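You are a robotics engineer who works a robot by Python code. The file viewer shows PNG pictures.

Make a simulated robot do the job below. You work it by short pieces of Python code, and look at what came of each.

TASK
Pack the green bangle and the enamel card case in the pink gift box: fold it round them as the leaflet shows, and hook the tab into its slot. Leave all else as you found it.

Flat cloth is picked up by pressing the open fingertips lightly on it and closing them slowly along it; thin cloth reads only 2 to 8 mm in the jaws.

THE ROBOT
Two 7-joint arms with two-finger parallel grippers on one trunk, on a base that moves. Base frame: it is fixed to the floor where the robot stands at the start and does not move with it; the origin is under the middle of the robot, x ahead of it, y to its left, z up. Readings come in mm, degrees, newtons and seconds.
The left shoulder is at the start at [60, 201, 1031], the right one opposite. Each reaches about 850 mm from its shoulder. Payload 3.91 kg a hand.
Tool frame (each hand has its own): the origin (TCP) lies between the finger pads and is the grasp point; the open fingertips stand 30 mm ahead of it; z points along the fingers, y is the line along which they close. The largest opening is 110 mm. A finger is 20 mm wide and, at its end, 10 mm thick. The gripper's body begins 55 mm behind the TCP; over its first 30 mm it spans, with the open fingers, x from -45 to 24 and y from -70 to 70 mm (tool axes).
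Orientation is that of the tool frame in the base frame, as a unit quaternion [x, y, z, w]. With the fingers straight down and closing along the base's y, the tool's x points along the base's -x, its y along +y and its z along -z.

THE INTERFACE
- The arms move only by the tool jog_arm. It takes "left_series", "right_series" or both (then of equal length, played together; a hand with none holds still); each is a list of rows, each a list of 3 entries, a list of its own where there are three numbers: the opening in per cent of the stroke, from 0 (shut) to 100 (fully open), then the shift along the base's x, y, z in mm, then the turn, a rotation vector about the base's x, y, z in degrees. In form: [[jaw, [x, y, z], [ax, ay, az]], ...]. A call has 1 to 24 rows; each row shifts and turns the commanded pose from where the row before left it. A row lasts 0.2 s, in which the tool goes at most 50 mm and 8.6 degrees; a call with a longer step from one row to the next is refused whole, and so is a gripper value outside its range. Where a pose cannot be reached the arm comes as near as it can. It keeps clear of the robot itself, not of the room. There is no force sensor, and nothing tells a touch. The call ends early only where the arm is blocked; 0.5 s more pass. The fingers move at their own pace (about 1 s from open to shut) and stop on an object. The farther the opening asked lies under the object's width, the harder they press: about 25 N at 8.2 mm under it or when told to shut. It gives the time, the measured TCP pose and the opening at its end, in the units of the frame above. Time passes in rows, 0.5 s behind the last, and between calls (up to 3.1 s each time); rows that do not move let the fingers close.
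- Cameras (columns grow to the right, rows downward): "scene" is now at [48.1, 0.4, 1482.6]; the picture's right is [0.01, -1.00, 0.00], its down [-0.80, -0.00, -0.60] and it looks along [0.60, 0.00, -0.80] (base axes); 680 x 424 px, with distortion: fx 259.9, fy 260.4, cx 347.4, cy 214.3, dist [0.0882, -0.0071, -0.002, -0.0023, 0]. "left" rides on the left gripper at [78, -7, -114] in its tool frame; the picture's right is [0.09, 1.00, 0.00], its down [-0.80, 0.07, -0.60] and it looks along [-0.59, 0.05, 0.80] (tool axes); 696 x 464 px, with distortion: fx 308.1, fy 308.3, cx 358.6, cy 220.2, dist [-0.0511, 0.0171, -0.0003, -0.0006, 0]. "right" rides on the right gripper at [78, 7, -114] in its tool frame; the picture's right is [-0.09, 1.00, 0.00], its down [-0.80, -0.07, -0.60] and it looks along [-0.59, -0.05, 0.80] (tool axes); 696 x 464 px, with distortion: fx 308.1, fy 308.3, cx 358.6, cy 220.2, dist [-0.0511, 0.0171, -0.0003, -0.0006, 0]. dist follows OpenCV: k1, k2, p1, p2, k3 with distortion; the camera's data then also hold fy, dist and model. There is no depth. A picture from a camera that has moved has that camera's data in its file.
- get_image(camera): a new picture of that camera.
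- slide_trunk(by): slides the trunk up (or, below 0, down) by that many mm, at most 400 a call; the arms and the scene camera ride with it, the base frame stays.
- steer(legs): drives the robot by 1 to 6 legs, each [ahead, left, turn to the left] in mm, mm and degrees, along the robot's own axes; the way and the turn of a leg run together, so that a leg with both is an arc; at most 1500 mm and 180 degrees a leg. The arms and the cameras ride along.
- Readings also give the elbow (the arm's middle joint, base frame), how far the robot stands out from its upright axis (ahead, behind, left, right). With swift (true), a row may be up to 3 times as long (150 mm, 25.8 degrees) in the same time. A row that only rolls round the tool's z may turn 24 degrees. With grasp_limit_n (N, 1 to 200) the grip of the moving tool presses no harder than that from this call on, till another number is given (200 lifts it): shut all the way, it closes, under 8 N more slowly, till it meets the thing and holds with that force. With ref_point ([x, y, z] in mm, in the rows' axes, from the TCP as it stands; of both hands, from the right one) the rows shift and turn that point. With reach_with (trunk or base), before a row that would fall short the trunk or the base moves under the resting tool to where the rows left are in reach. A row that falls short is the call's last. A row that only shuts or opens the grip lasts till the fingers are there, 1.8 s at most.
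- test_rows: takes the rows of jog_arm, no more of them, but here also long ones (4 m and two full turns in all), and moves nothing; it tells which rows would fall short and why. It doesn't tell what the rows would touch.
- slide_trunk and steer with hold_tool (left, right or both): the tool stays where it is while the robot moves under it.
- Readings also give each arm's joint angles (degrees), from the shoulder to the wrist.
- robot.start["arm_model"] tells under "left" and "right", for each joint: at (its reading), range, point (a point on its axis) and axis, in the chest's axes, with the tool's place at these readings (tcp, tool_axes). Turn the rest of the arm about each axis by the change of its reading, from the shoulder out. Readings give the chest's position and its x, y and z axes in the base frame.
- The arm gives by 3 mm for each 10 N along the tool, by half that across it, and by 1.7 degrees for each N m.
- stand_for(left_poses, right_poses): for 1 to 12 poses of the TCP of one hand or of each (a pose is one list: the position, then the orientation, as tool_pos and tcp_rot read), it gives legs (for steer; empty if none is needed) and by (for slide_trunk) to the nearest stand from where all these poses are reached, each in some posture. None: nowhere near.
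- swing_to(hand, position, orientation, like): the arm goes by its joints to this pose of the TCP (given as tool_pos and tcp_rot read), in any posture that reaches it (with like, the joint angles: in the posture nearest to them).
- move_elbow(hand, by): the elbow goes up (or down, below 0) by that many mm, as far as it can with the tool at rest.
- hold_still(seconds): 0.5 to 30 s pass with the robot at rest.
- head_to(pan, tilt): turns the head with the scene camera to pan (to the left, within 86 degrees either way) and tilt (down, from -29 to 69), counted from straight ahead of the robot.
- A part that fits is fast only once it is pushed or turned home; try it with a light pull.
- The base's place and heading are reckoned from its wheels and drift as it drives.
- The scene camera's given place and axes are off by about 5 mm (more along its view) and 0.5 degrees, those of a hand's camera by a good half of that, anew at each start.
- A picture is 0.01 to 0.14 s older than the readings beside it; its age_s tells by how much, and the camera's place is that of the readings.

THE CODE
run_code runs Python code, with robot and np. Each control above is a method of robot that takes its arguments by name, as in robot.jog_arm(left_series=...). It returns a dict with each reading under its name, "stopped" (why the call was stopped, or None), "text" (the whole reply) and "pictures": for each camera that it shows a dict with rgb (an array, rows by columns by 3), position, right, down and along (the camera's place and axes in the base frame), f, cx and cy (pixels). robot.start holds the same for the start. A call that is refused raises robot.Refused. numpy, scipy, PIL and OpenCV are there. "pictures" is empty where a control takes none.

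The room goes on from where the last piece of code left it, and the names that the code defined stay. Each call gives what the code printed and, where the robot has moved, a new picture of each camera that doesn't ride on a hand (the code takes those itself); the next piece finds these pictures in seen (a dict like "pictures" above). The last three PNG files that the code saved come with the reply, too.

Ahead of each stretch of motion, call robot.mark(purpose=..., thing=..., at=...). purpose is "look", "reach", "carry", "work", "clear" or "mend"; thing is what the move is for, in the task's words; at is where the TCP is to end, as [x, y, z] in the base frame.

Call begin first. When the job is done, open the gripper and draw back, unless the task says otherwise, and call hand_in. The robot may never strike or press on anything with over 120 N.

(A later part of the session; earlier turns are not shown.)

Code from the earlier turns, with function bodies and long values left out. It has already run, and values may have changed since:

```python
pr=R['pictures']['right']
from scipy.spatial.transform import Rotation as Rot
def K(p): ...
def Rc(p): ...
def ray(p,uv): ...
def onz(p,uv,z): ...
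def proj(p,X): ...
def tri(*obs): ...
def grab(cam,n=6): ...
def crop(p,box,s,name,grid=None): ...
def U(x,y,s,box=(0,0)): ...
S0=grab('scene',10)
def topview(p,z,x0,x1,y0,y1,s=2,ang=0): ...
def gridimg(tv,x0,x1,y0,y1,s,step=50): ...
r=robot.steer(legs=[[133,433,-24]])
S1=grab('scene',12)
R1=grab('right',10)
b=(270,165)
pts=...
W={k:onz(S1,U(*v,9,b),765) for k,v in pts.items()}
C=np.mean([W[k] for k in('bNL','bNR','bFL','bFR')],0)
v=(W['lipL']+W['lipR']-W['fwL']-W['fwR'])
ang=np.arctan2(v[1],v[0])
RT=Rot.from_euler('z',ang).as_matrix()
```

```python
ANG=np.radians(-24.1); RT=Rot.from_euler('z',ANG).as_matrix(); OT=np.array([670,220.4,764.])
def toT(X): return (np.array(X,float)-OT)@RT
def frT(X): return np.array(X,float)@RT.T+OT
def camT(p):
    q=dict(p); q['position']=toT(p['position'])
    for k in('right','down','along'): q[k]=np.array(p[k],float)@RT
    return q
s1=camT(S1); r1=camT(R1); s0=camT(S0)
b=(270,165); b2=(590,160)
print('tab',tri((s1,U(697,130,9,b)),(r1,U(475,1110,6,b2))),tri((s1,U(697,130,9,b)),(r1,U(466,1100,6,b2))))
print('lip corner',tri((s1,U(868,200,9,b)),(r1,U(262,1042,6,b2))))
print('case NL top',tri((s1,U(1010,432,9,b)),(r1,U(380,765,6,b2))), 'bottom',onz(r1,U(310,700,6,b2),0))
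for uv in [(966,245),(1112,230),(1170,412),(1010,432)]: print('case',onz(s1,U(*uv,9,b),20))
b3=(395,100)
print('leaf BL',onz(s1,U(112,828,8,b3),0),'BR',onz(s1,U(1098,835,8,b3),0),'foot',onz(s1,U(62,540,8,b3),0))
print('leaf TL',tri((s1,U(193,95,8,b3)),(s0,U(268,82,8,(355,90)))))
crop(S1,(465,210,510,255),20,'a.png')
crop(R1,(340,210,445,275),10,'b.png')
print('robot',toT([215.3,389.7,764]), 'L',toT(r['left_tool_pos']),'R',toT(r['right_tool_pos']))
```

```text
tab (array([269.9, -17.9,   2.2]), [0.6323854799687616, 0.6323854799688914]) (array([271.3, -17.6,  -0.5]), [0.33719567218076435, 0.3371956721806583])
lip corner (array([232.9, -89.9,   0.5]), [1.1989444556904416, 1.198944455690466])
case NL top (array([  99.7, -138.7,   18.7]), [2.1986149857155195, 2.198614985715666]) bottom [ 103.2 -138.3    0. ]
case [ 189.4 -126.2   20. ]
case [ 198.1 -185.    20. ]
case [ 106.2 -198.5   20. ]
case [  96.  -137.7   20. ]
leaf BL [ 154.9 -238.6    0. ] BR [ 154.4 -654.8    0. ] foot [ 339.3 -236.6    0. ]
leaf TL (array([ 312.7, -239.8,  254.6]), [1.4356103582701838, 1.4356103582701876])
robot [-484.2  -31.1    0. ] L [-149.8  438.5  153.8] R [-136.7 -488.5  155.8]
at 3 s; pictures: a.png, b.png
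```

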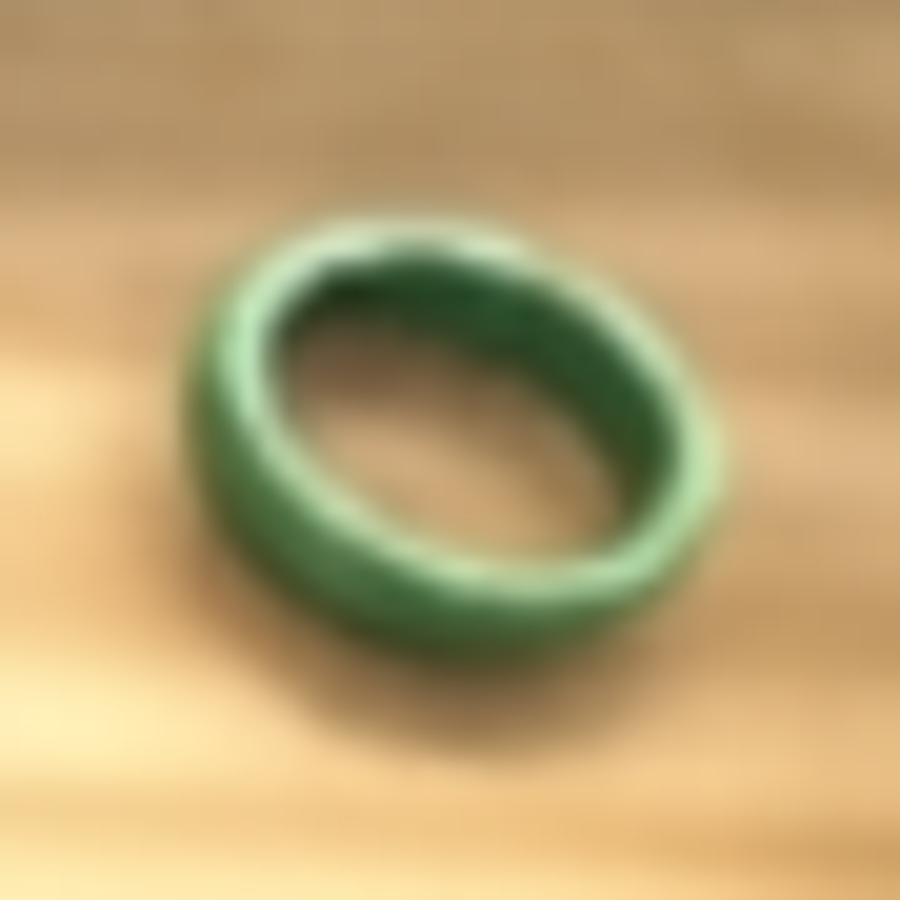

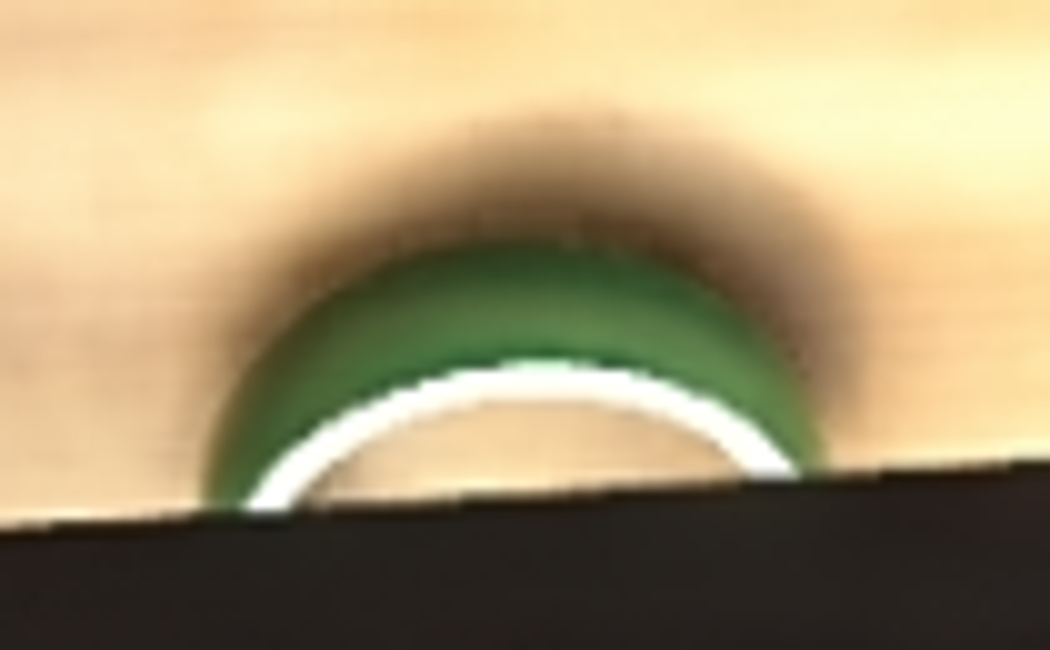

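```python
from scipy.interpolate import PchipInterpolator
from scipy.spatial.transform import Slerp
RTr=Rot.from_matrix(RT)
R0=Rot.from_matrix(np.diag([-1.,1,-1]))
def rz(a): return Rot.from_euler('z',a,degrees=True)
def rx(a): return Rot.from_euler('x',a,degrees=True)
def ry(a): return Rot.from_euler('y',a,degrees=True)
def meas(r,h): return toT(r[h+'_tool_pos']), RTr.inv()*Rot.from_quat(r[h+'_tcp_rot'])
CMD={h:[*meas(r,h),100.] for h in('left','right')}
LAST=r
def dist(a,b): return max(np.linalg.norm(np.array(a[0])-np.array(b[0])),np.degrees((b[1]*a[1].inv()).magnitude())*5.8)
def sample(start,wps,n,ease=True):
    w=[start]+[list(x) for x in wps]
    s=np.concatenate([[0],np.cumsum([max(dist(w[i],w[i+1]),1e-3) for i in range(len(w)-1)])])
    P=PchipInterpolator(s,np.array([x[0] for x in w],float)); Sl=Slerp(s,Rot.concatenate([x[1] for x in w]))
    J=[x[2] for x in w]
    wt=np.ones(n)
    if ease and n>=4: wt[0]=.55; wt[-1]=.45
    if ease and n>=8: wt[0]=.4; wt[1]=.8; wt[-2]=.7; wt[-1]=.3
    t=np.minimum(np.cumsum(wt)/wt.sum()*s[-1],s[-1])
    return [[P(x),Sl(x),float(np.interp(x,s,J))] for x in t]
def plen(start,wps):
    w=[start]+list(wps); return sum(dist(w[i],w[i+1]) for i in range(len(w)-1))
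def torows(start,seq):
    rows=[];a=start
    for b in seq:
        rows.append([float(np.clip(b[2],0,100)),[float(x) for x in RT@(np.array(b[0])-np.array(a[0]))],[float(x) for x in RT@(b[1]*a[1].inv()).as_rotvec(degrees=True)]]); a=b
    return rows
def report(r):
    print('t',r['time'],'stopped:',r['stopped'])
    for h in('left','right'):
        p,R=meas(r,h); c=CMD[h]
        print(h,'p',p,'err',p-c[0],'rot err',np.round((R*c[1].inv()).as_rotvec(degrees=True),2).tolist(),'grip',r[h+'_grip_width'],'q',r[h+'_joint angles'],'elb',toT(r[h+'_elbow']))
def play(left=None,right=None,quiet=False,**kw):
    global LAST
    seqs={h:s for h,s in(('left',left),('right',right)) if s}
    n=len(next(iter(seqs.values())))
    for i in range(0,n,24):
        args={h+'_series':torows(CMD[h],s[i:i+24]) for h,s in seqs.items()}
        r=robot.jog_arm(**args,**kw); LAST=r
        for h,s in seqs.items(): CMD[h]=[np.array(s[i:i+24][-1][0],float),s[i:i+24][-1][1],s[i:i+24][-1][2]]
        if r['stopped']:
            print(r['text']); break
    if not quiet: report(r)
    return r
def plan(left=None,right=None,v=40,n=None,ease=True):
    w={h:s for h,s in(('left',left),('right',right)) if s}
    if n is None:
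        n=max(int(np.ceil(plen(CMD[h],s)/v)) for h,s in w.items()); n=max(n,1)
        if ease: n+=2 if n>=6 else 1
    return {h:sample(CMD[h],s,n,ease) for h,s in w.items()}
def go(left=None,right=None,v=40,n=None,ease=True,quiet=False,**kw):
    return play(**plan(left,right,v,n,ease),quiet=quiet,**kw)
def test(left=None,right=None):
    args={h+'_series':torows(CMD[h],s) for h,s in(('left',left),('right',right)) if s}
    t=robot.test_rows(**args); print(t['text']); return t
def grip(left=None,right=None,**kw):
    return play(**{h:[[CMD[h][0],CMD[h][1],j]] for h,j in(('left',left),('right',right)) if j is not None},**kw)
def mark(purpose,thing,p): robot.mark(purpose=purpose,thing=thing,at=[float(x) for x in frT(p)])
def A(*x): return np.array(x,float)
bg=onz(s1,U(470,415,20,(465,210)),19); print(bg, onz(r1,U(540,362,10,(340,210)),19), onz(r1,U(530,238,10,(340,210)),2))
RR=rz(90)*R0; RL=rz(-90)*R0
print(RR.as_matrix())
test(right=[[A(bg[0],bg[1],95),RR,100],[A(bg[0],bg[1],33),RR,100],[A(0,37,80),RR,100],[A(0,37,34),RR,100],[A(147,-162,90),rz(8)*RR,100],[A(147,-162,33),rz(8)*RR,100],[A(0,-171,30),RR,100]])
test(left=[[A(0,171,90),RL,100],[A(0,171,30),RL,100]])
```

```text
[  30.6 -466.3   19. ] [   6.3 -462.6   19. ] [   2.9 -462.1    2. ]
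[[-0. -1.  0.]
 [-1.  0.  0.]
 [-0.  0. -1.]]
every row is in reach
every row is in reach
at 3 s; pictures: scene
```

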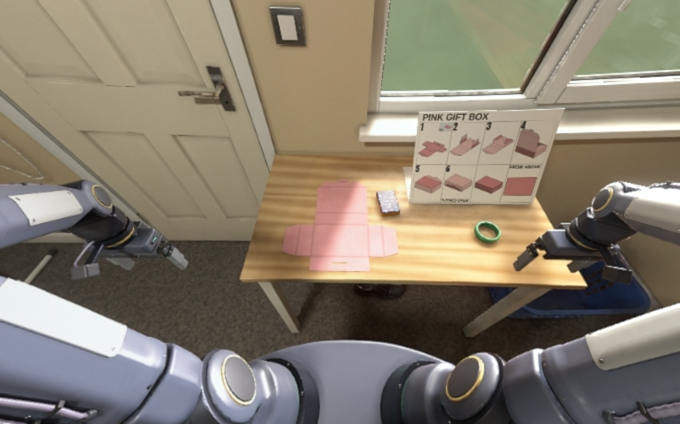

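```python
mark('reach','green bangle',[35,-464,33])
go(right=[[A(35,-464,85),RR,100]],v=48)
R2=camT(grab('right',6)); crop(R2,(0,0,696,464),2,'a.png')
```

```text
t 6.6 stopped: None
left p [-150.   438.2  154. ] err [-0.2 -0.2  0.2] rot err [0.0, 0.0, 0.0] grip 110.1 q [32.6, 13.7, -6.2, 105.2, -18.6, 49.9, -27.9] elb [-359.8  324.1  558.7]
right p [  33.2 -463.7   85.2] err [-1.8  0.3  0.2] rot err [-0.0, -0.0, 0.27] grip 109.8 q [36.1, 43.2, 18.3, 76.0, -36.5, 59.1, -94.8] elb [-235.2 -441.8  454.6]
at 7 s; pictures: scene, a.png
```

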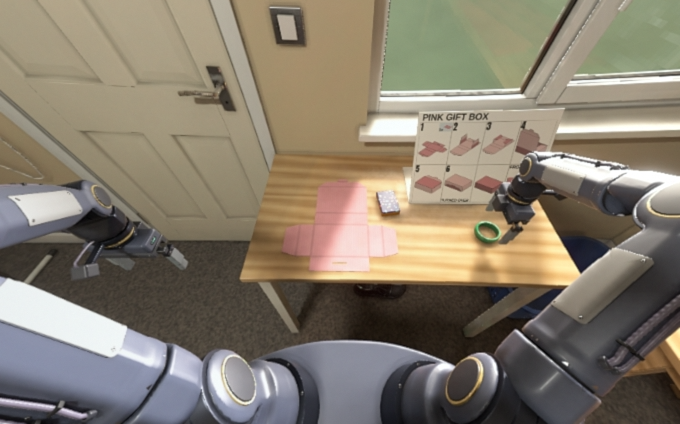

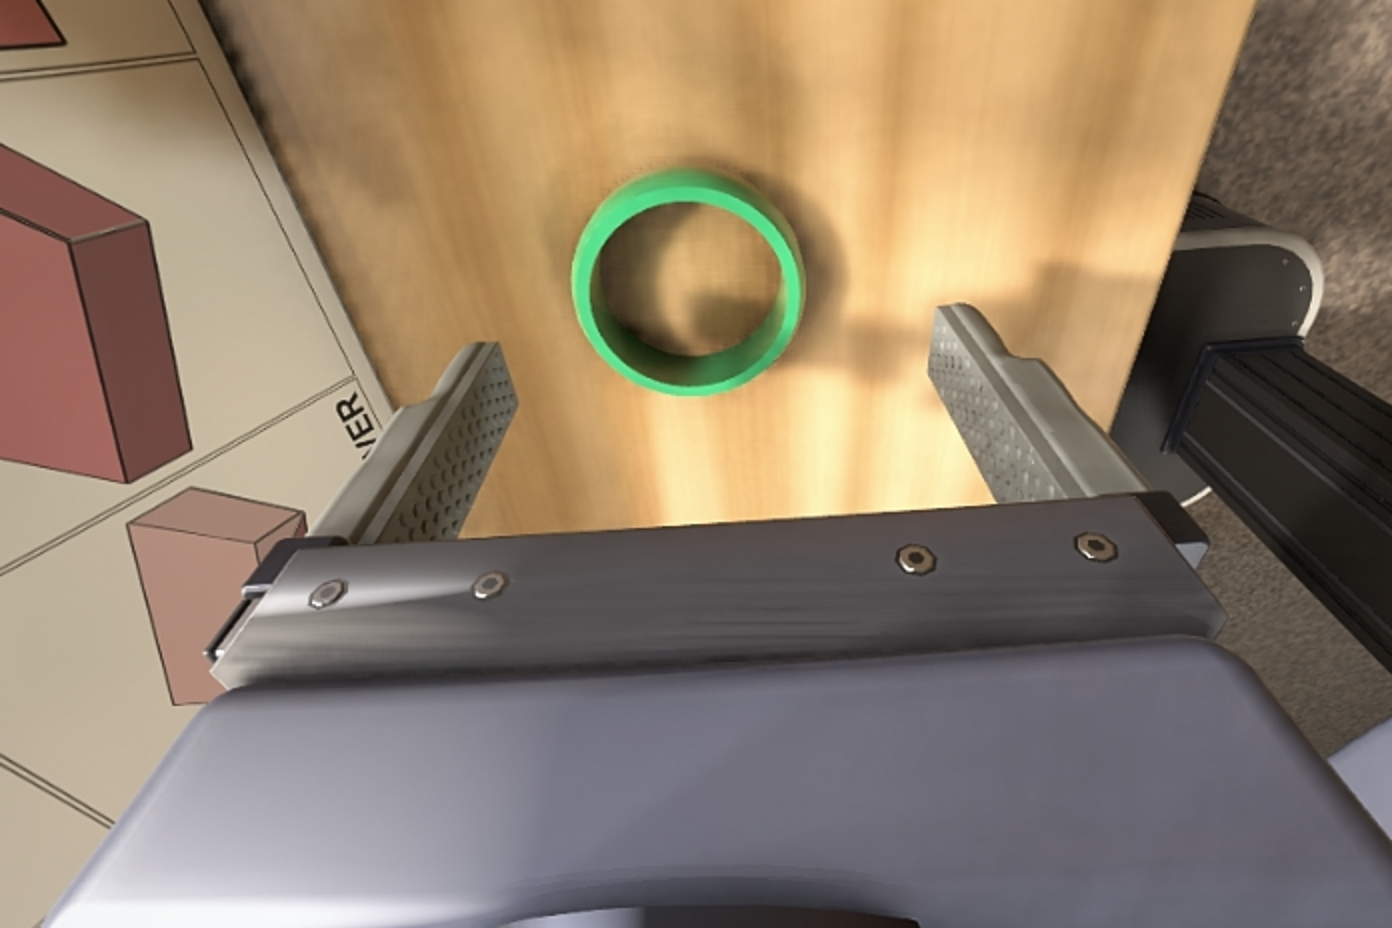

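```python
p,R=meas(LAST,'right')
for t,uv in [((10,-55,30),(498,342)),((-10,-55,30),(517,403)),((10,55,30),(938,307)),((-10,55,30),(928,372))]:
    print(t,proj(R2,p+R.apply(t))*2+.5,uv)
from scipy.optimize import least_squares
inner=[(690,202),(785,290),(696,384),(591,292),(625,225),(757,228),(760,355),(622,358)]
for z in(15,19,23):
    P=np.array([onz(R2,U(*u,2),z) for u in inner])
    f=least_squares(lambda c:np.hypot(P[:,0]-c[0],P[:,1]-c[1])-c[2],[35,-464,30]); print(z,f.x)
print(onz(R2,U(572,283,2),10),onz(R2,U(806,280,2),10),onz(R2,U(690,355,2),0))
print('table edge',onz(R2,U(1256,0,2),0),onz(R2,U(1112,425,2),0), onz(r1,U(700,250,2),0), onz(r1,U(1300,200,2),0))
crop(R2,(440,130,560,270),9,'a.png')
```

```text
(10, -55, 30) [[502.6 342.1]] (498, 342)
(-10, -55, 30) [[523.5 406.1]] (517, 403)
(10, 55, 30) [[930.8 307.1]] (938, 307)
(-10, 55, 30) [[922.6 375.8]] (928, 372)
15 [  42.2 -463.1   30.7]
19 [  41.9 -464.8   30.1]
23 [  41.5 -466.6   29.4]
[  79.4 -470.4   10. ] [   4.4 -465.    10. ] [  45.4 -435.7    0. ]
table edge [-118.3 -530.8    0. ] [-119.6 -390.7    0. ] [-122.  -497.8    0. ] [-125.6 -236.2    0. ]
at 7 s; pictures: a.png
```

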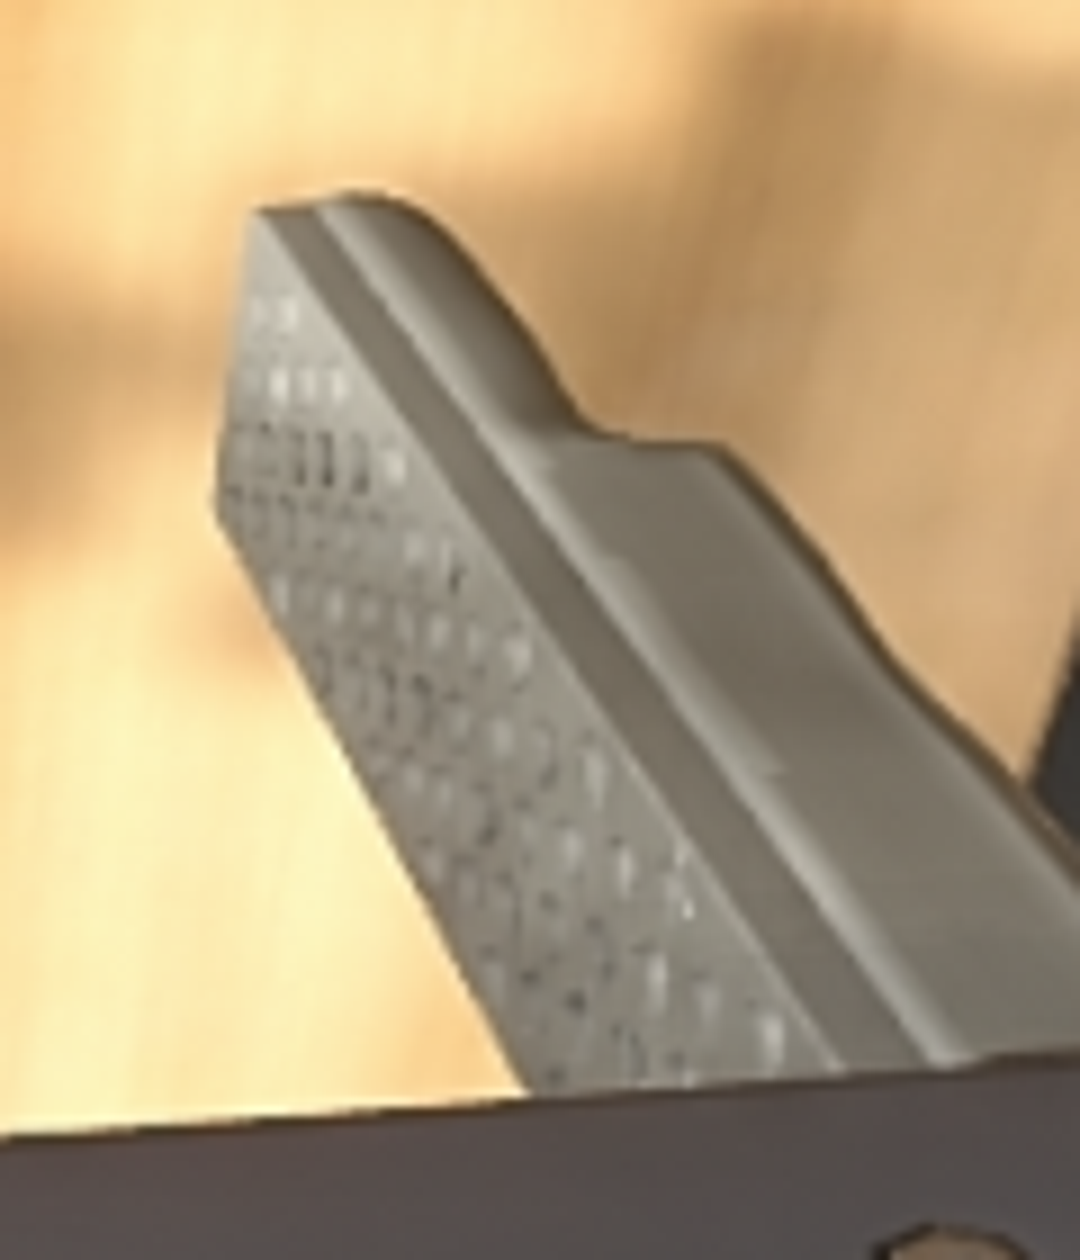

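```python
mark('reach','green bangle',[43,-465,35])
go(right=[[A(43,-465,62),RR,95],[A(43,-465,35),RR,85]],v=22,quiet=True)
rr=grip(right=0,grasp_limit_n=12)
if 68<rr['right_grip_width']<80:
    mark('carry','green bangle',[4,37,36])
    go(right=[[A(40,-455,80),RR,0],[A(15,-300,110),RR,0],[A(4,0,100),RR,0],[A(4,35,75),RR,0]],v=46)
R3=camT(grab('right',6)); crop(R3,(0,0,696,464),2,'a.png')
```

```text
t 9.8 stopped: None
left p [-150.   438.1  154. ] err [-0.2 -0.3  0.2] rot err [0.0, 0.0, 0.0] grip 110.1 q [32.6, 13.7, -6.2, 105.3, -18.6, 49.9, -27.9] elb [-359.8  324.1  558.7]
right p [  41.1 -464.1   35.5] err [-1.9  0.9  0.5] rot err [0.12, 0.19, 0.27] grip 73.0 q [36.1, 49.5, 16.5, 73.8, -38.1, 55.0, -94.2] elb [-217.4 -447.6  422.2]
Traceback (most recent call last):
  File "code12", line 7, in <module>
    go(right=[[A(40,-455,80),RR,0],[A(15,-300,110),RR,0],[A(4,0,100),RR,0],[A(4,35,75),RR,0]],v=46)
    ~~^^^^^^^^^^^^^^^^^^^^^^^^^^^^^^^^^^^^^^^^^^^^^^^^^^^^^^^^^^^^^^^^^^^^^^^^^^^^^^^^^^^^^^^^^^^^^
  File "code9", line 54, in go
    return play(**plan(left,right,v,n,ease),quiet=quiet,**kw)
  File "code9", line 41, in play
    r=robot.jog_arm(**args,**kw); LAST=r
Refused: row 4 steps farther than a row can; nothing moved
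at 10 s; pictures: scene
```

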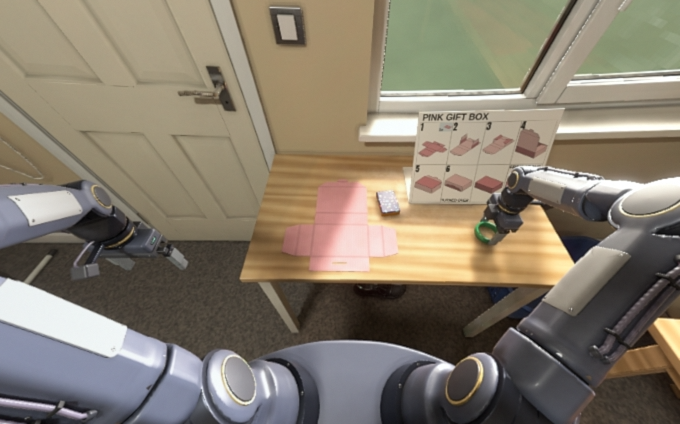

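```python
def plan(left=None,right=None,v=40,n=None,ease=True):
    w={h:s for h,s in(('left',left),('right',right)) if s}
    if n is None:
        n=max(int(np.ceil(plen(CMD[h],s)/v)) for h,s in w.items()); n=max(n,1)
        if ease: n+=2 if n>=6 else 1
    while True:
        out={h:sample(CMD[h],s,n,ease) for h,s in w.items()}
        if all(dist(a,b)<49 for h,s in out.items() for a,b in zip([CMD[h]]+s[:-1],s)): return out
        n+=1
mark('carry','green bangle',[4,37,36])
go(right=[[A(40,-455,80),RR,0],[A(15,-300,110),RR,0],[A(4,0,100),RR,0],[A(4,35,75),RR,0]],v=46)
R3=camT(grab('right',6)); crop(R3,(0,0,696,464),2,'a.png')
```

```text
t 14.1 stopped: None
left p [-149.6  439.3  153.4] err [ 0.2  0.8 -0.4] rot err [-0.11, -0.02, 0.0] grip 110.1 q [32.6, 13.6, -6.2, 105.3, -18.6, 50.0, -27.8] elb [-364.1  325.5  560.6]
right p [ 3.  35.  76.4] err [-1.  -0.   1.4] rot err [-0.03, 0.16, 0.27] grip 72.9 q [-18.9, 62.7, 18.9, 78.9, -41.0, 58.5, -32.7] elb [-140.9 -193.4  444.5]
at 14 s; pictures: scene, a.png
```

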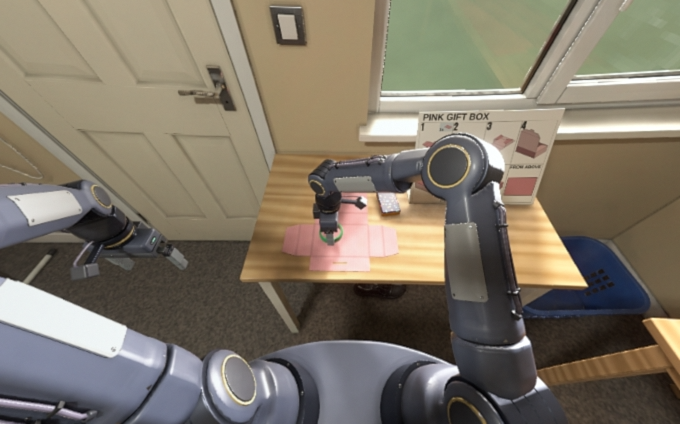

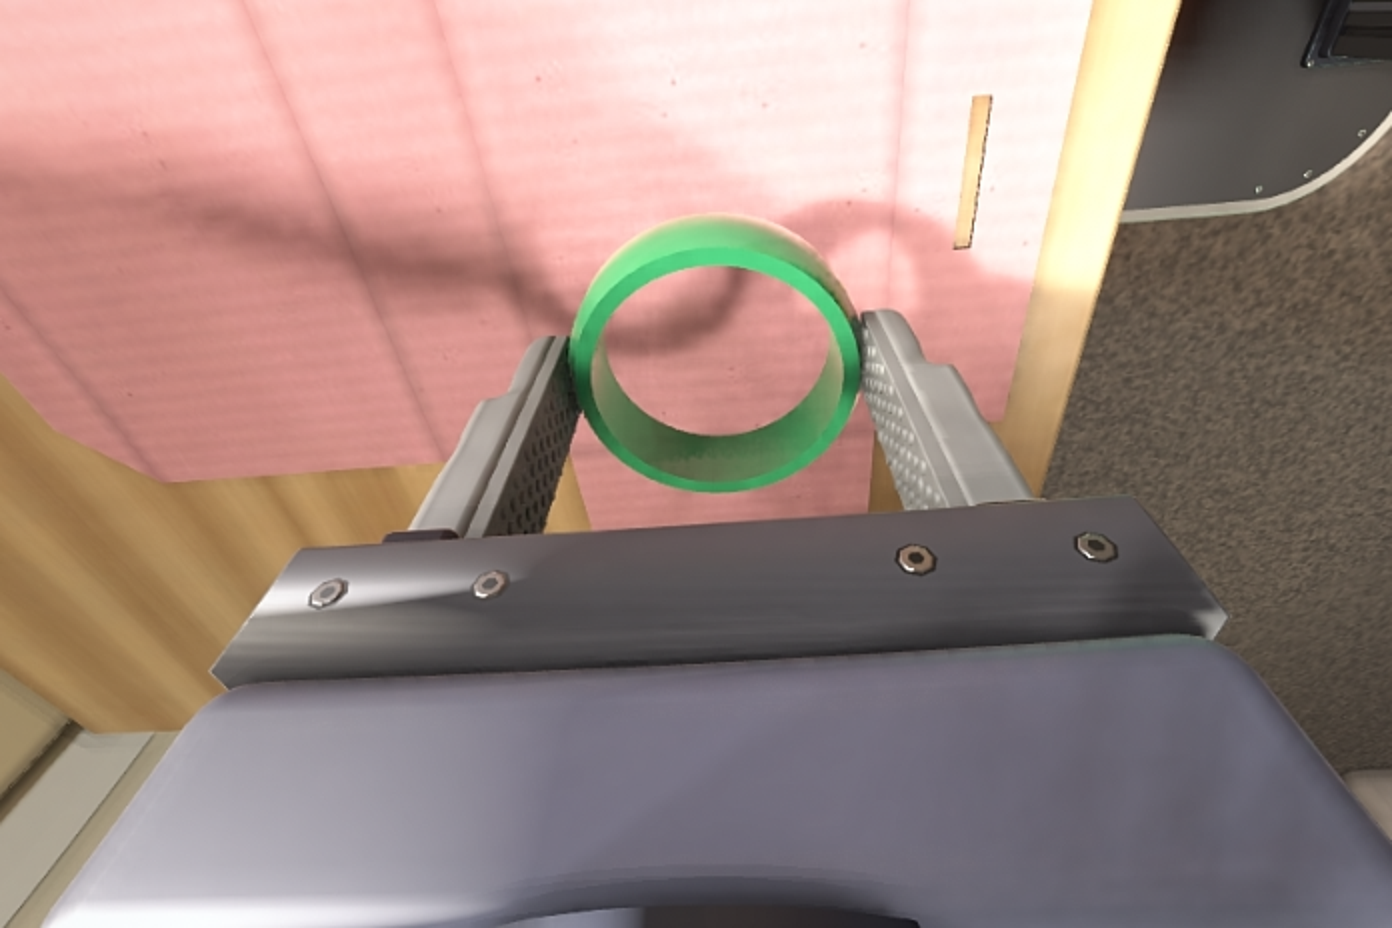

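```python
for k,uv in dict(fcr1=(908,10),fcr2=(893,240),bcr1=(436,5),bcr2=(510,280),lcr1=(245,5),lcr2=(436,460),lip1=(5,295),lipC=(165,481),lipE=(58,432),fe1=(1091,5),feC=(1003,421),s1=(974,96),s2=(992,95),s3=(970,247),s4=(953,249),te1=(1180,5),te2=(1047,480),w1=(872,440),w2=(868,510),w3=(575,465),w4=(592,528)).items():
    print(k,onz(R3,U(*uv,2),1))
print('bangle',onz(R3,U(716,378,2),60.5))
crop(R3,(455,35,525,135),10,'a.png')
```

```text
fcr1 [-51.2 -36.3   1. ]
fcr2 [-51.8  23.4   1. ]
bcr1 [ 68.4 -47.8   1. ]
bcr2 [69.7 25.9  1. ]
lcr1 [117.2 -52.6   1. ]
lcr2 [119.7  95.3   1. ]
lip1 [240.1  15.    1. ]
lipC [237.   96.5   1. ]
lipE [263.9  69.3   1. ]
fe1 [-98.2 -34.1   1. ]
feC [-98.9  95.6   1. ]
s1 [-71.1 -15.2   1. ]
s2 [-76.  -15.1   1. ]
s3 [-76.1  27.4   1. ]
s4 [-70.8  27.7   1. ]
te1 [-121.2  -32.5    1. ]
te2 [-122.8  126.8    1. ]
w1 [-49.9 100.2   1. ]
w2 [-50.6 136.6   1. ]
w3 [ 65.5 102.4   1. ]
w4 [ 66.  136.9   1. ]
bangle [ 4.  32.9 60.5]
at 14 s; pictures: a.png
```

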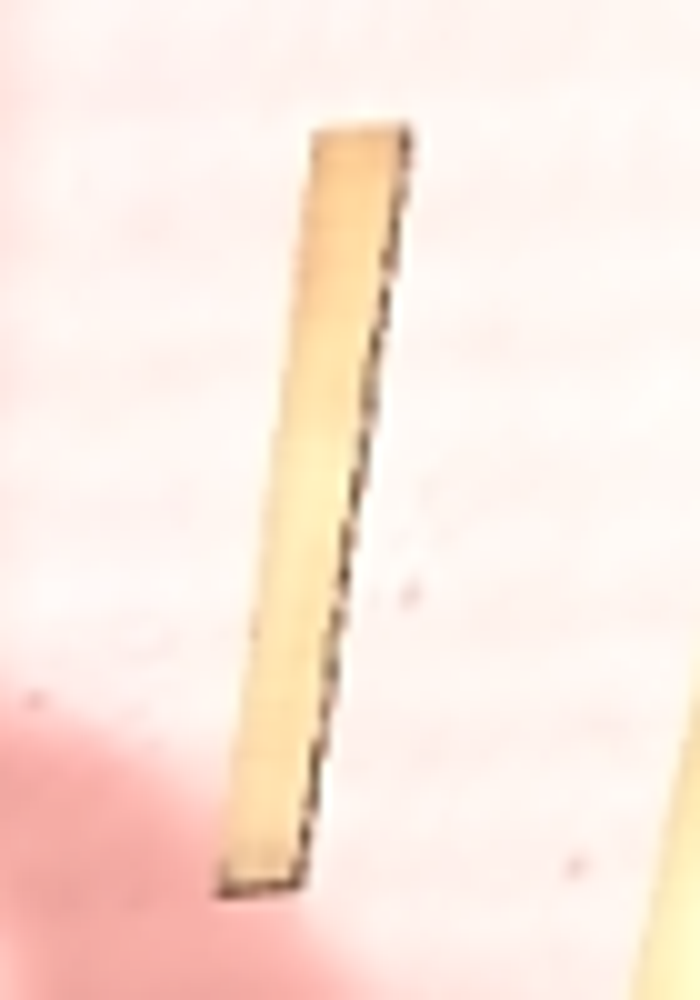

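```python
mark('carry','green bangle',[9,44,35])
go(right=[[A(8,42,55),RR,0],[A(9,44,35),RR,0]],v=16)
mark('clear','green bangle',[9,44,70])
grip(right=84,quiet=True)
mark('reach','enamel card case',[155,-157,33])
RC=rz(8.5)*RR
go(right=[[A(10,42,72),RR,90],[A(70,-40,100),rz(4)*RR,100],[A(155,-157,85),RC,100]],v=42)
R4=camT(grab('right',8)); crop(R4,(0,0,696,464),2,'a.png')
```

```text
t 15.3 stopped: None
left p [-149.9  439.3  153.6] err [-0.1  0.8 -0.2] rot err [-0.11, -0.02, 0.0] grip 110.1 q [32.6, 13.6, -6.2, 105.3, -18.6, 50.0, -27.8] elb [-360.9  326.9  560.3]
right p [ 8.2 43.4 37.3] err [-0.8 -0.6  2.3] rot err [0.06, 0.1, 0.18] grip 72.9 q [-19.2, 68.2, 17.2, 76.2, -42.3, 55.3, -32.2] elb [-128.2 -176.3  419.8]
t 18.6 stopped: None
left p [-149.7  439.   153.6] err [ 0.1  0.6 -0.2] rot err [0.0, 0.0, 0.0] grip 110.1 q [32.7, 13.7, -6.2, 105.4, -18.6, 49.7, -27.9] elb [-360.4  326.7  560.5]
right p [ 154.2 -158.3   86. ] err [-0.8 -1.3  1. ] rot err [0.17, 0.3, 0.07] grip 109.9 q [1.7, 66.1, 20.8, 53.0, -41.3, 71.0, -73.6] elb [-113.5 -282.9  389.9]
at 19 s; pictures: scene, a.png
```

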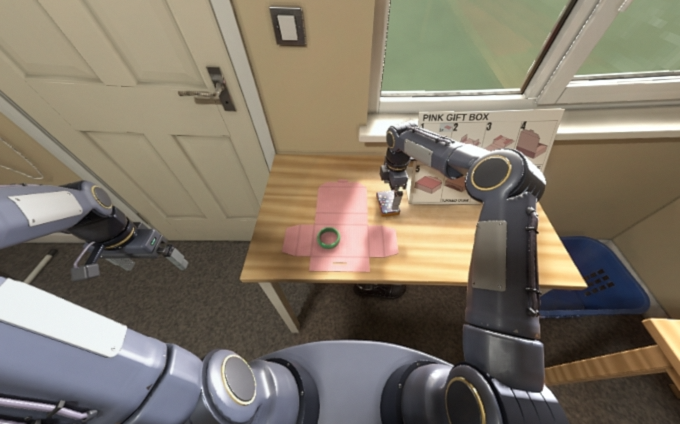

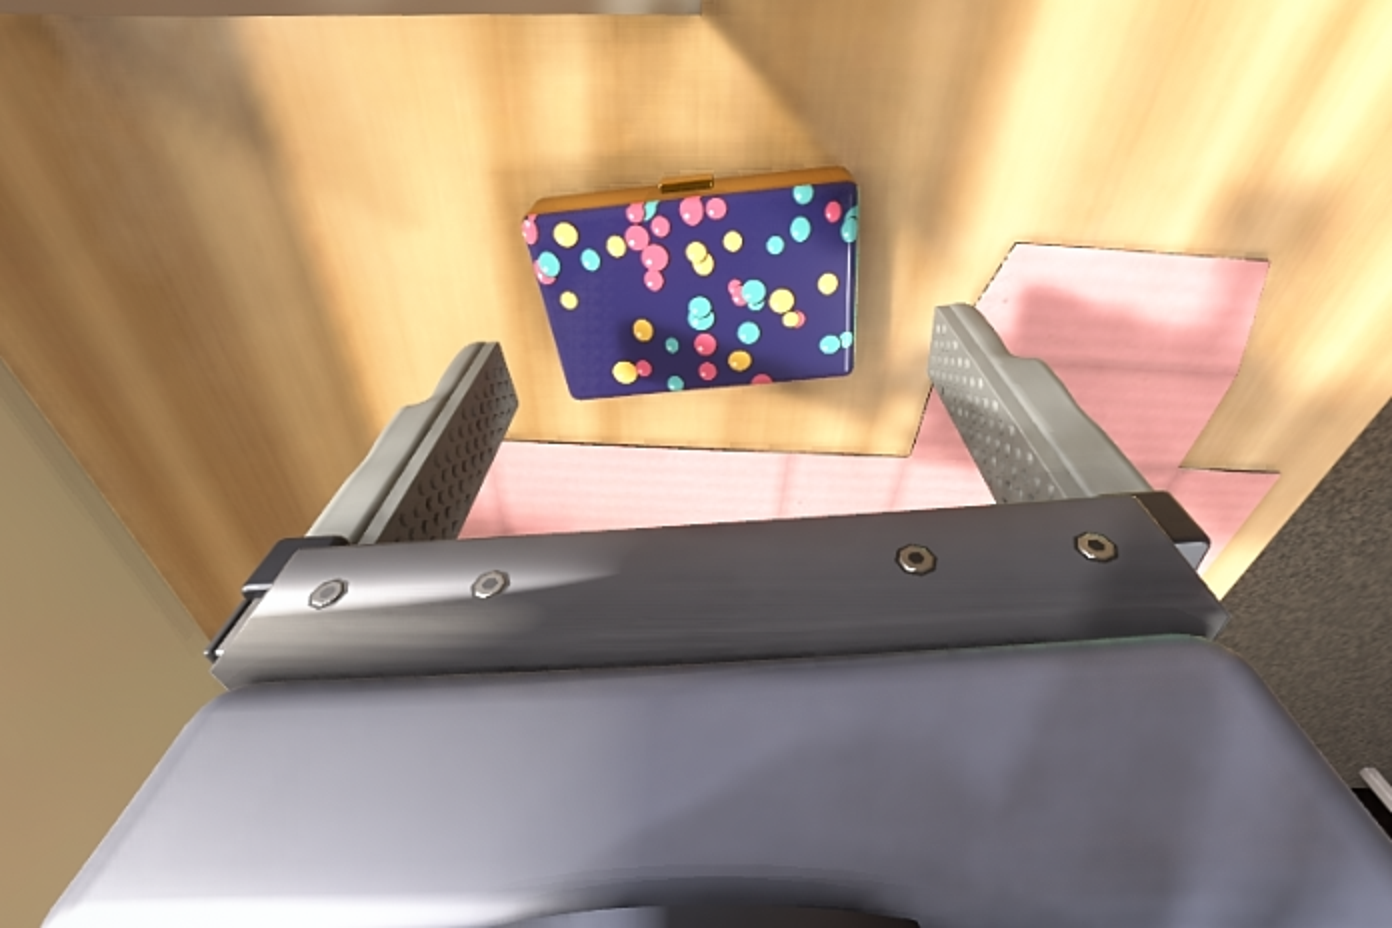

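```python
cs=np.array([onz(R4,U(*uv,2),19) for uv in [(521,215),(858,181),(853,375),(571,401)]]); print(cs,cs.mean(0))
e=(cs[0]-cs[1]+cs[3]-cs[2])/2; print(np.linalg.norm(e),np.degrees(np.arctan2(e[1],e[0])))
for k,uv in dict(rfF=(1016,243),rfN=(1269,261),rwN=(1236,375),wbN=(1180,467),fwR=(1280,472),bFR=(908,457),lidedge=(505,441),lidcr=(788,454),leaf=(700,14),leaf2=(100,14)).items():
    print(k,onz(R4,U(*uv,2),1))
print(onz(R4,U(536,200,2),1),onz(R4,U(845,167,2),1),onz(R4,U(688,177,2),10))
print(tri((R4,U(1016,243,2)),(r1,U(222,533,6,(590,160)))),tri((R4,U(1269,261,2)),(r1,U(447,142,6,(590,160)))))
crop(R4,(470,105,660,250),7,'a.png')
```

```text
[[ 213.4 -180.9   19. ]
 [ 118.2 -196.    19. ]
 [ 107.9 -133.8   19. ]
 [ 203.8 -117.5   19. ]] [ 160.8 -157.1   19. ]
96.83203362252546 9.35993444835742
rfF [  58.4 -176.5    1. ]
rfN [ -30.8 -177.     1. ]
rwN [ -44.7 -133.2    1. ]
wbN [-46.  -88.1   1. ]
fwR [-92.3 -88.    1. ]
bFR [ 72.5 -86.5   1. ]
lidedge [236.4 -84.7   1. ]
lidcr [122.  -85.1   1. ]
leaf [ 164.4 -231.8    1. ]
leaf2 [ 326.4 -223.3    1. ]
[ 213.4 -180.2    1. ] [ 118.8 -195.7    1. ] [ 165.9 -191.8   10. ]
(array([  55.6, -174.9,   -4.5]), [0.13585325361012232, 0.13585325361013675]) (array([ -35.8, -175.6,   -4.2]), [0.12647615088218636, 0.12647615088229353])
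at 19 s; pictures: a.png
```

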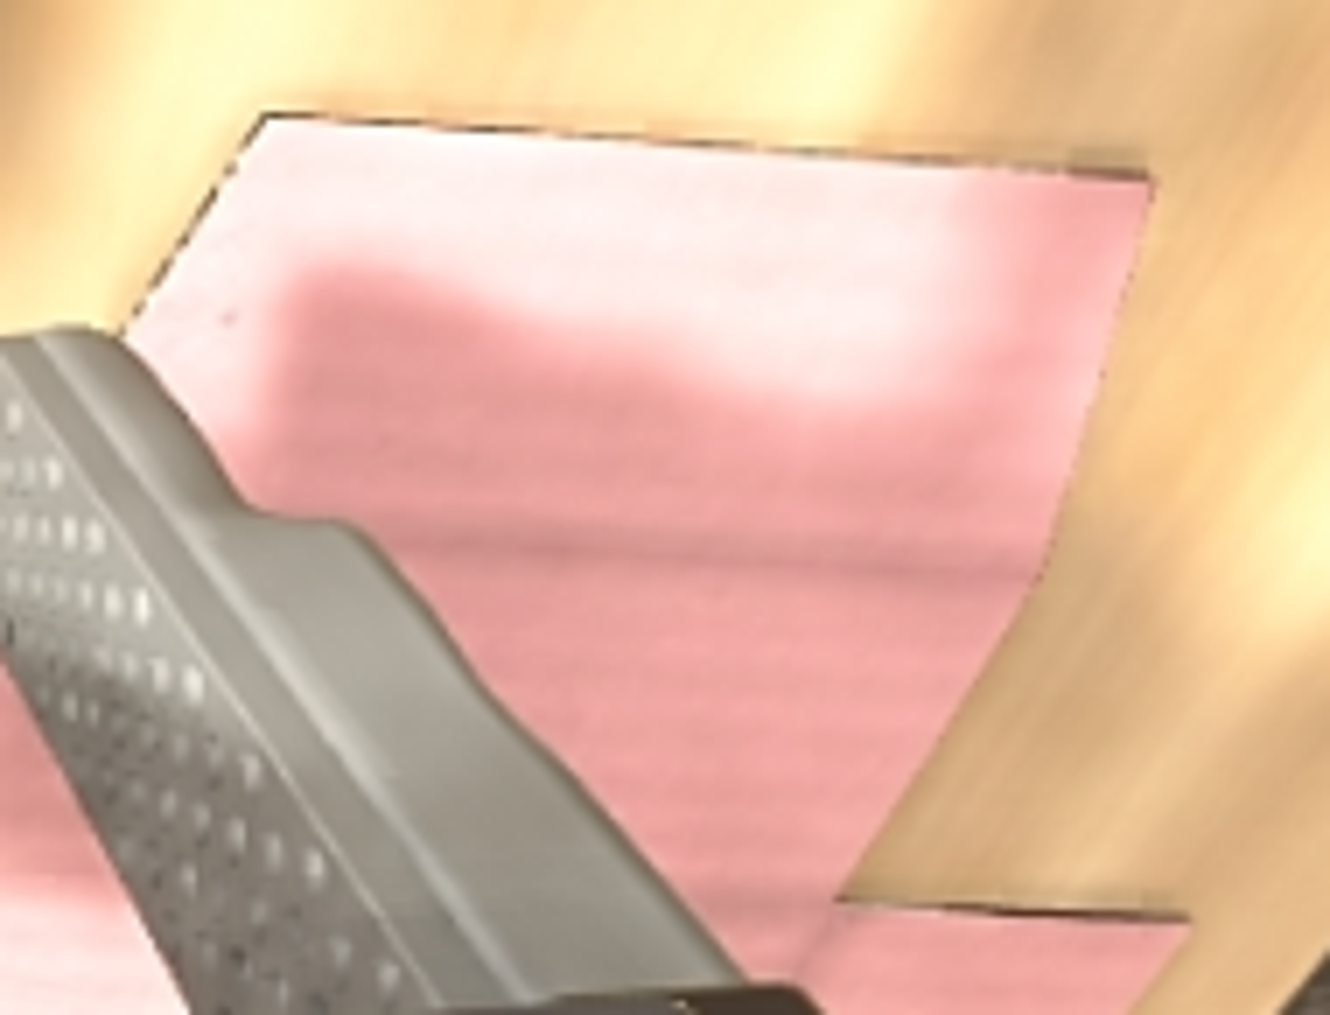

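```python
prT=camT(pr)
def corr(p,d):
    # d: small shift (camera axes) and turn (camera axes, deg) of the camera on its mount
    q=dict(p); Rm=Rc(p); q['position']=np.array(p['position'])+Rm.T@d[:3]
    Rn=Rot.from_rotvec(d[3:6],degrees=True).as_matrix().T@Rm
    q['right'],q['down'],q['along']=Rn; return q
b2=(590,160)
# dims: a,b,H,F,ft,Hf,Hb,L
def model(g):
    a,b,H,F,ft,Hf,Hb,Lx,sw,s1_,s2_=g
    return dict(rfF=(ft,-b-H-F),rfN=(-ft,-b-H-F),rwN=(-a+1.5,-b-H),rwF=(a-1.5,-b-H),fwR=(-a-Hf,-b),fwL=(-a-Hf,b),lipR=(a+Hb+Lx,-b),lipL=(a+Hb+Lx,b),lidR=(a+Hb,-b),lidL=(a+Hb,b),
      bFR=(a-1.5,-b),bNR=(-a+1.5,-b),s1=(-a-s1_,-sw),s2=(-a-s2_,-sw),s3=(-a-s2_,sw),s4=(-a-s1_,sw))
obs=[(r1,'rfF',U(222,533,6,b2)),(r1,'rfN',U(447,142,6,b2)),(r1,'rwF',U(415,571,6,b2)),(r1,'lipR',U(262,1042,6,b2)),
 (R3,'lipL',U(165,481,2)),(R3,'lidL',U(436,463,2)),(R3,'fwL',U(1003,421,2)),(R3,'s1',U(313,130,10,(455,35))),(R3,'s2',U(412,120,10,(455,35))),(R3,'s3',U(303,890,10,(455,35))),(R3,'s4',U(215,897,10,(455,35))),
 (R4,'rfF',U(265,117,7,(470,105))),(R4,'rfN',U(1155,180,7,(470,105))),(R4,'rwN',U(1042,575,7,(470,105))),(R4,'bNR',U(838,903,7,(470,105))),(R4,'fwR',U(1192,922,7,(470,105))),(R4,'bFR',U(908,457,2)),(R4,'lidR',U(788,454,2))]
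toolpts=[((10,-55),(498,342)),((-10,-55),(517,403)),((10,55),(938,307)),((-10,55),(928,372))]
p4,Rt4=meas(LAST,'right')
def res(x):
    d=x[:6]; cx,cy,th,z=x[6:10]; M=model(x[10:21]); out=[]
    for p,k,uv in obs:
        X=rz(th).apply([*M[k],0])+[cx,cy,z]; out+=list((proj(corr(p,d),X)[0]-uv)/0.7)
    for t,uv in toolpts: out+=list((proj(corr(R4,d),p4+Rt4.apply([*t,x[21]]))[0]-U(*uv,2))/0.7)
    out+=list(d[:3]/[2,2,3])+list(d[3:]/0.3)+[(x[21]-30)/1.5]
    return np.array(out)
x0=np.array([0]*6+[10,5,0,0]+[60,90,46,44,45,47,48,121,21.5,19.5,24.5,30.])
f=least_squares(res,x0); print(np.round(f.x,2).tolist()); print(np.round(f.fun,1).tolist()); print(np.sqrt(np.diag(np.linalg.inv(f.jac.T@f.jac))))
dR=f.x[:6]
q=corr(R4,dR)
for zz in(19,15):
    cs=np.array([onz(q,U(*uv,2),zz) for uv in [(521,215),(858,181),(853,375),(571,401)]]); e=(cs[0]-cs[1]+cs[3]-cs[2])/2; print(cs.mean(0),np.linalg.norm(e),np.degrees(np.arctan2(e[1],e[0])))
print(tri((q,U(853,375,2)),(corr(r1,dR),U(380,765,6,b2))))
```

```text
[0.76, 0.19, 2.88, 0.12, 0.22, -0.0, 8.36, 8.75, 0.27, -4.74, 61.82, 91.36, 47.2, 44.87, 45.68, 47.87, 49.87, 119.65, 21.86, 19.8, 25.36, 29.49]
[0.3, 0.0, 0.7, -0.9, -1.5, 0.1, 0.6, -0.6, -0.3, 1.1, 1.5, -0.3, -1.1, 0.1, -0.0, -0.5, 0.1, -0.2, -0.2, -0.5, -0.1, -0.5, 0.5, -0.5, -0.2, -0.0, 0.1, 1.2, -1.0, 1.3, 1.3, 0.7, -0.2, 0.5, -1.4, -1.2, -0.1, -1.9, 1.6, 1.6, -0.7, -1.4, -0.1, 2.5, 0.4, 0.1, 1.0, 0.4, 0.7, -0.0, -0.3]
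[0.3 0.9 1.1 0.2 0.1 0.1 0.5 0.3 0.1 1.5 0.4 0.3 0.6 0.6 0.3 0.7 0.7 1.
 0.2 0.6 0.6 1.3]
[ 159.2 -156.7   19. ] 95.52973298736019 9.414031934450824
[ 159.2 -154.9   15. ] 97.6812485954039 9.414031934450831
(array([ 106. , -132.2,   15.2]), [0.4373593076481904, 0.43735930764816106])
at 19 s; pictures: none, as the robot has not moved
```

```python
RC=rz(9.4)*RR
mark('reach','enamel card case',[160,-155,31])
go(right=[[A(160,-155,60),RC,100],[A(160.3,-155,30),RC,100]],v=18,quiet=True)
rr=grip(right=0,grasp_limit_n=12)
R5=camT(grab('right',4)); crop(R5,(0,0,696,464),2,'a.png')
```

```text
t 21.6 stopped: None
left p [-149.6  439.1  153.5] err [ 0.2  0.6 -0.3] rot err [0.0, 0.0, 0.0] grip 110.1 q [32.7, 13.7, -6.2, 105.4, -18.6, 49.7, -27.9] elb [-360.4  326.7  560.5]
right p [ 158.  -154.4   31.9] err [-2.3  0.6  1.9] rot err [-0.05, -0.1, 0.16] grip 99.4 q [2.3, 72.0, 19.2, 51.1, -42.6, 66.4, -74.5] elb [-101.5 -275.9  363.9]
at 22 s; pictures: scene, a.png
```

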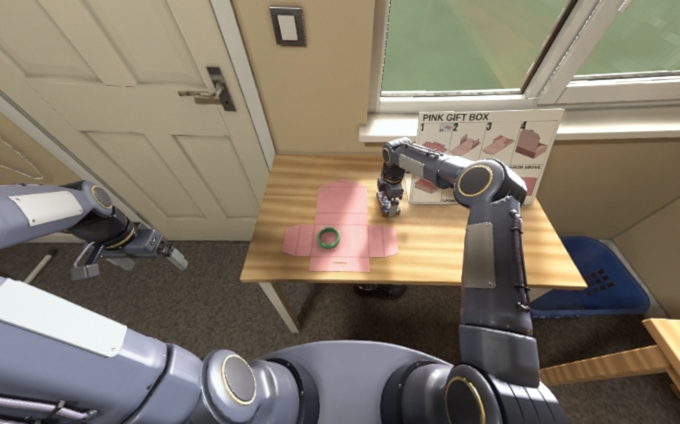

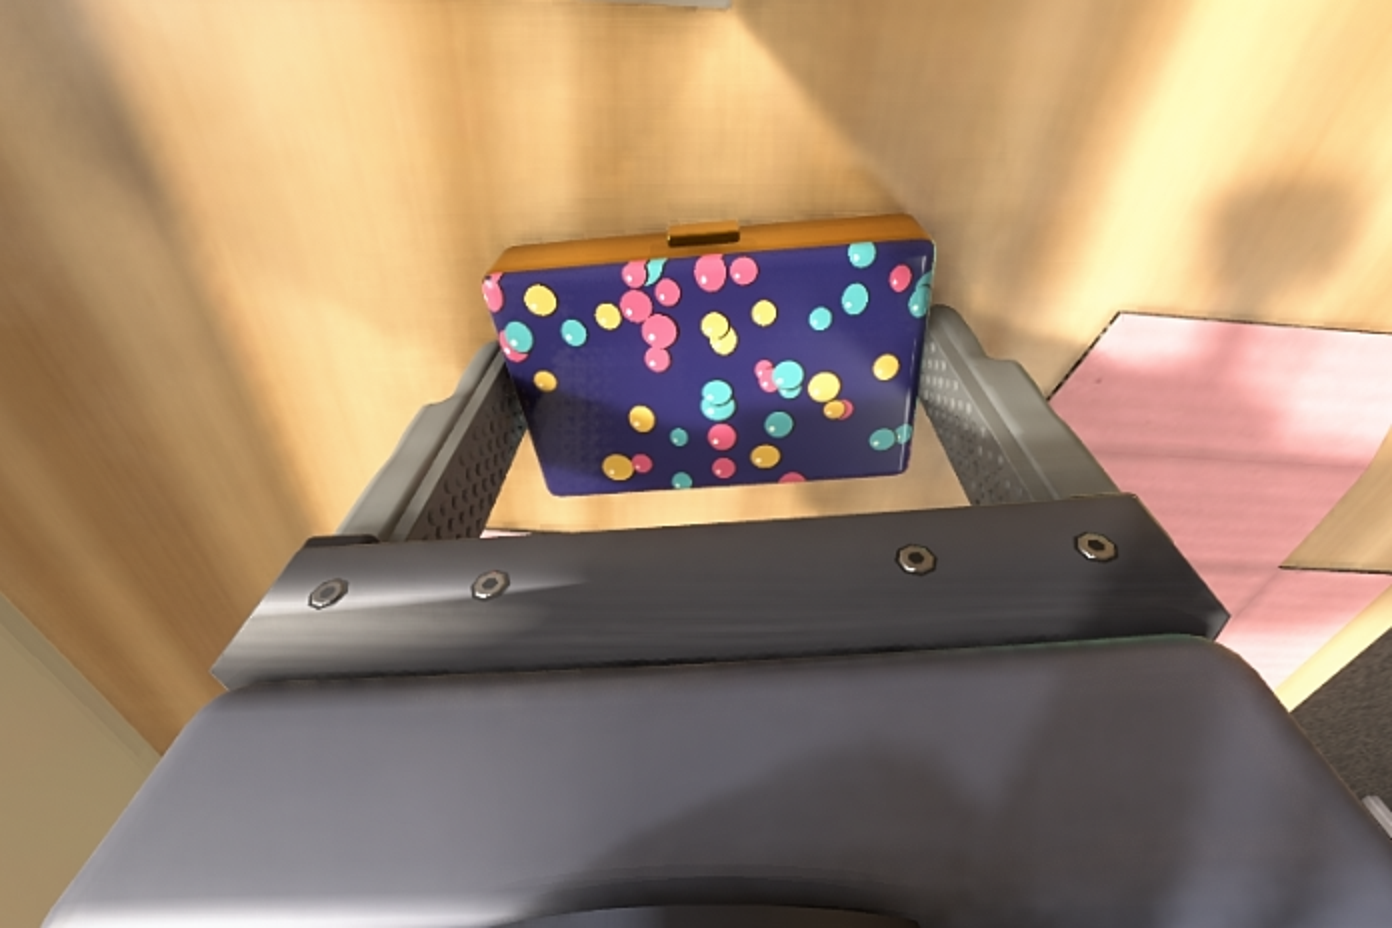

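```python
for a_,b_ in [((565,235),(540,300)),((827,284),(886,367)),((642,329),(642,418)),((732,241),(764,313))]:
    print(tri((corr(R4,dR),U(*a_,2)),(corr(R5,dR),U(*b_,2))))
print(tri((corr(R4,dR),U(1016,243,2)),(corr(R5,dR),U(1119,314,2)),(corr(r1,dR),U(222,533,6,b2))))
print(tri((corr(R4,dR),U(1180,467,2)),(corr(R5,dR),U(1281,568,2))))
mark('carry','enamel card case',[9,-33,31])
go(right=[[A(155,-152,62),RC,0],[A(80,-90,80),rz(4)*RR,0],[A(9,-34,60),RR,0]],left=[[A(-40,260,125),rz(-60)*R0,100],[A(8,192,85),RL,100]],v=44)
R6=camT(grab('right',6)); crop(R6,(0,0,696,464),2,'a.png')
L1=camT(grab('left',8)); crop(L1,(0,0,696,464),2,'b.png')
```

```text
(array([ 198.9, -174.2,   17.2]), [0.502698611964204, 0.502698611964256])
(array([ 121.1, -165.8,   20.8]), [0.2158045968469059, 0.21580459684688805])
(array([ 176.3, -147.1,   20.5]), [0.5501933597121959, 0.5501933597121609])
(array([ 150.8, -178. ,   24.2]), [0.22159501425504985, 0.22159501425503664])
(array([  54.8, -174.1,   -4.6]), [0.19996607767180474, 0.7350692010251396, 0.5379990291893998])
(array([-47.9, -87.2,  -1. ]), [0.014217806886353795, 0.014217806886343855])
t 25.5 stopped: None
left p [  6.6 192.7  86.3] err [-1.4  0.7  1.3] rot err [0.12, 0.19, -0.08] grip 110.1 q [10.5, 41.2, 13.4, 96.5, -39.1, 50.3, -63.3] elb [-210.8  298.1  491.3]
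right p [  8.6 -34.3  60.5] err [-0.4 -0.3  0.5] rot err [-0.23, 0.28, -0.14] grip 99.4 q [-11.0, 58.4, 17.9, 86.6, -43.6, 53.8, -36.0] elb [-139.7 -240.7  451.5]
at 26 s; pictures: scene, a.png, b.png
```

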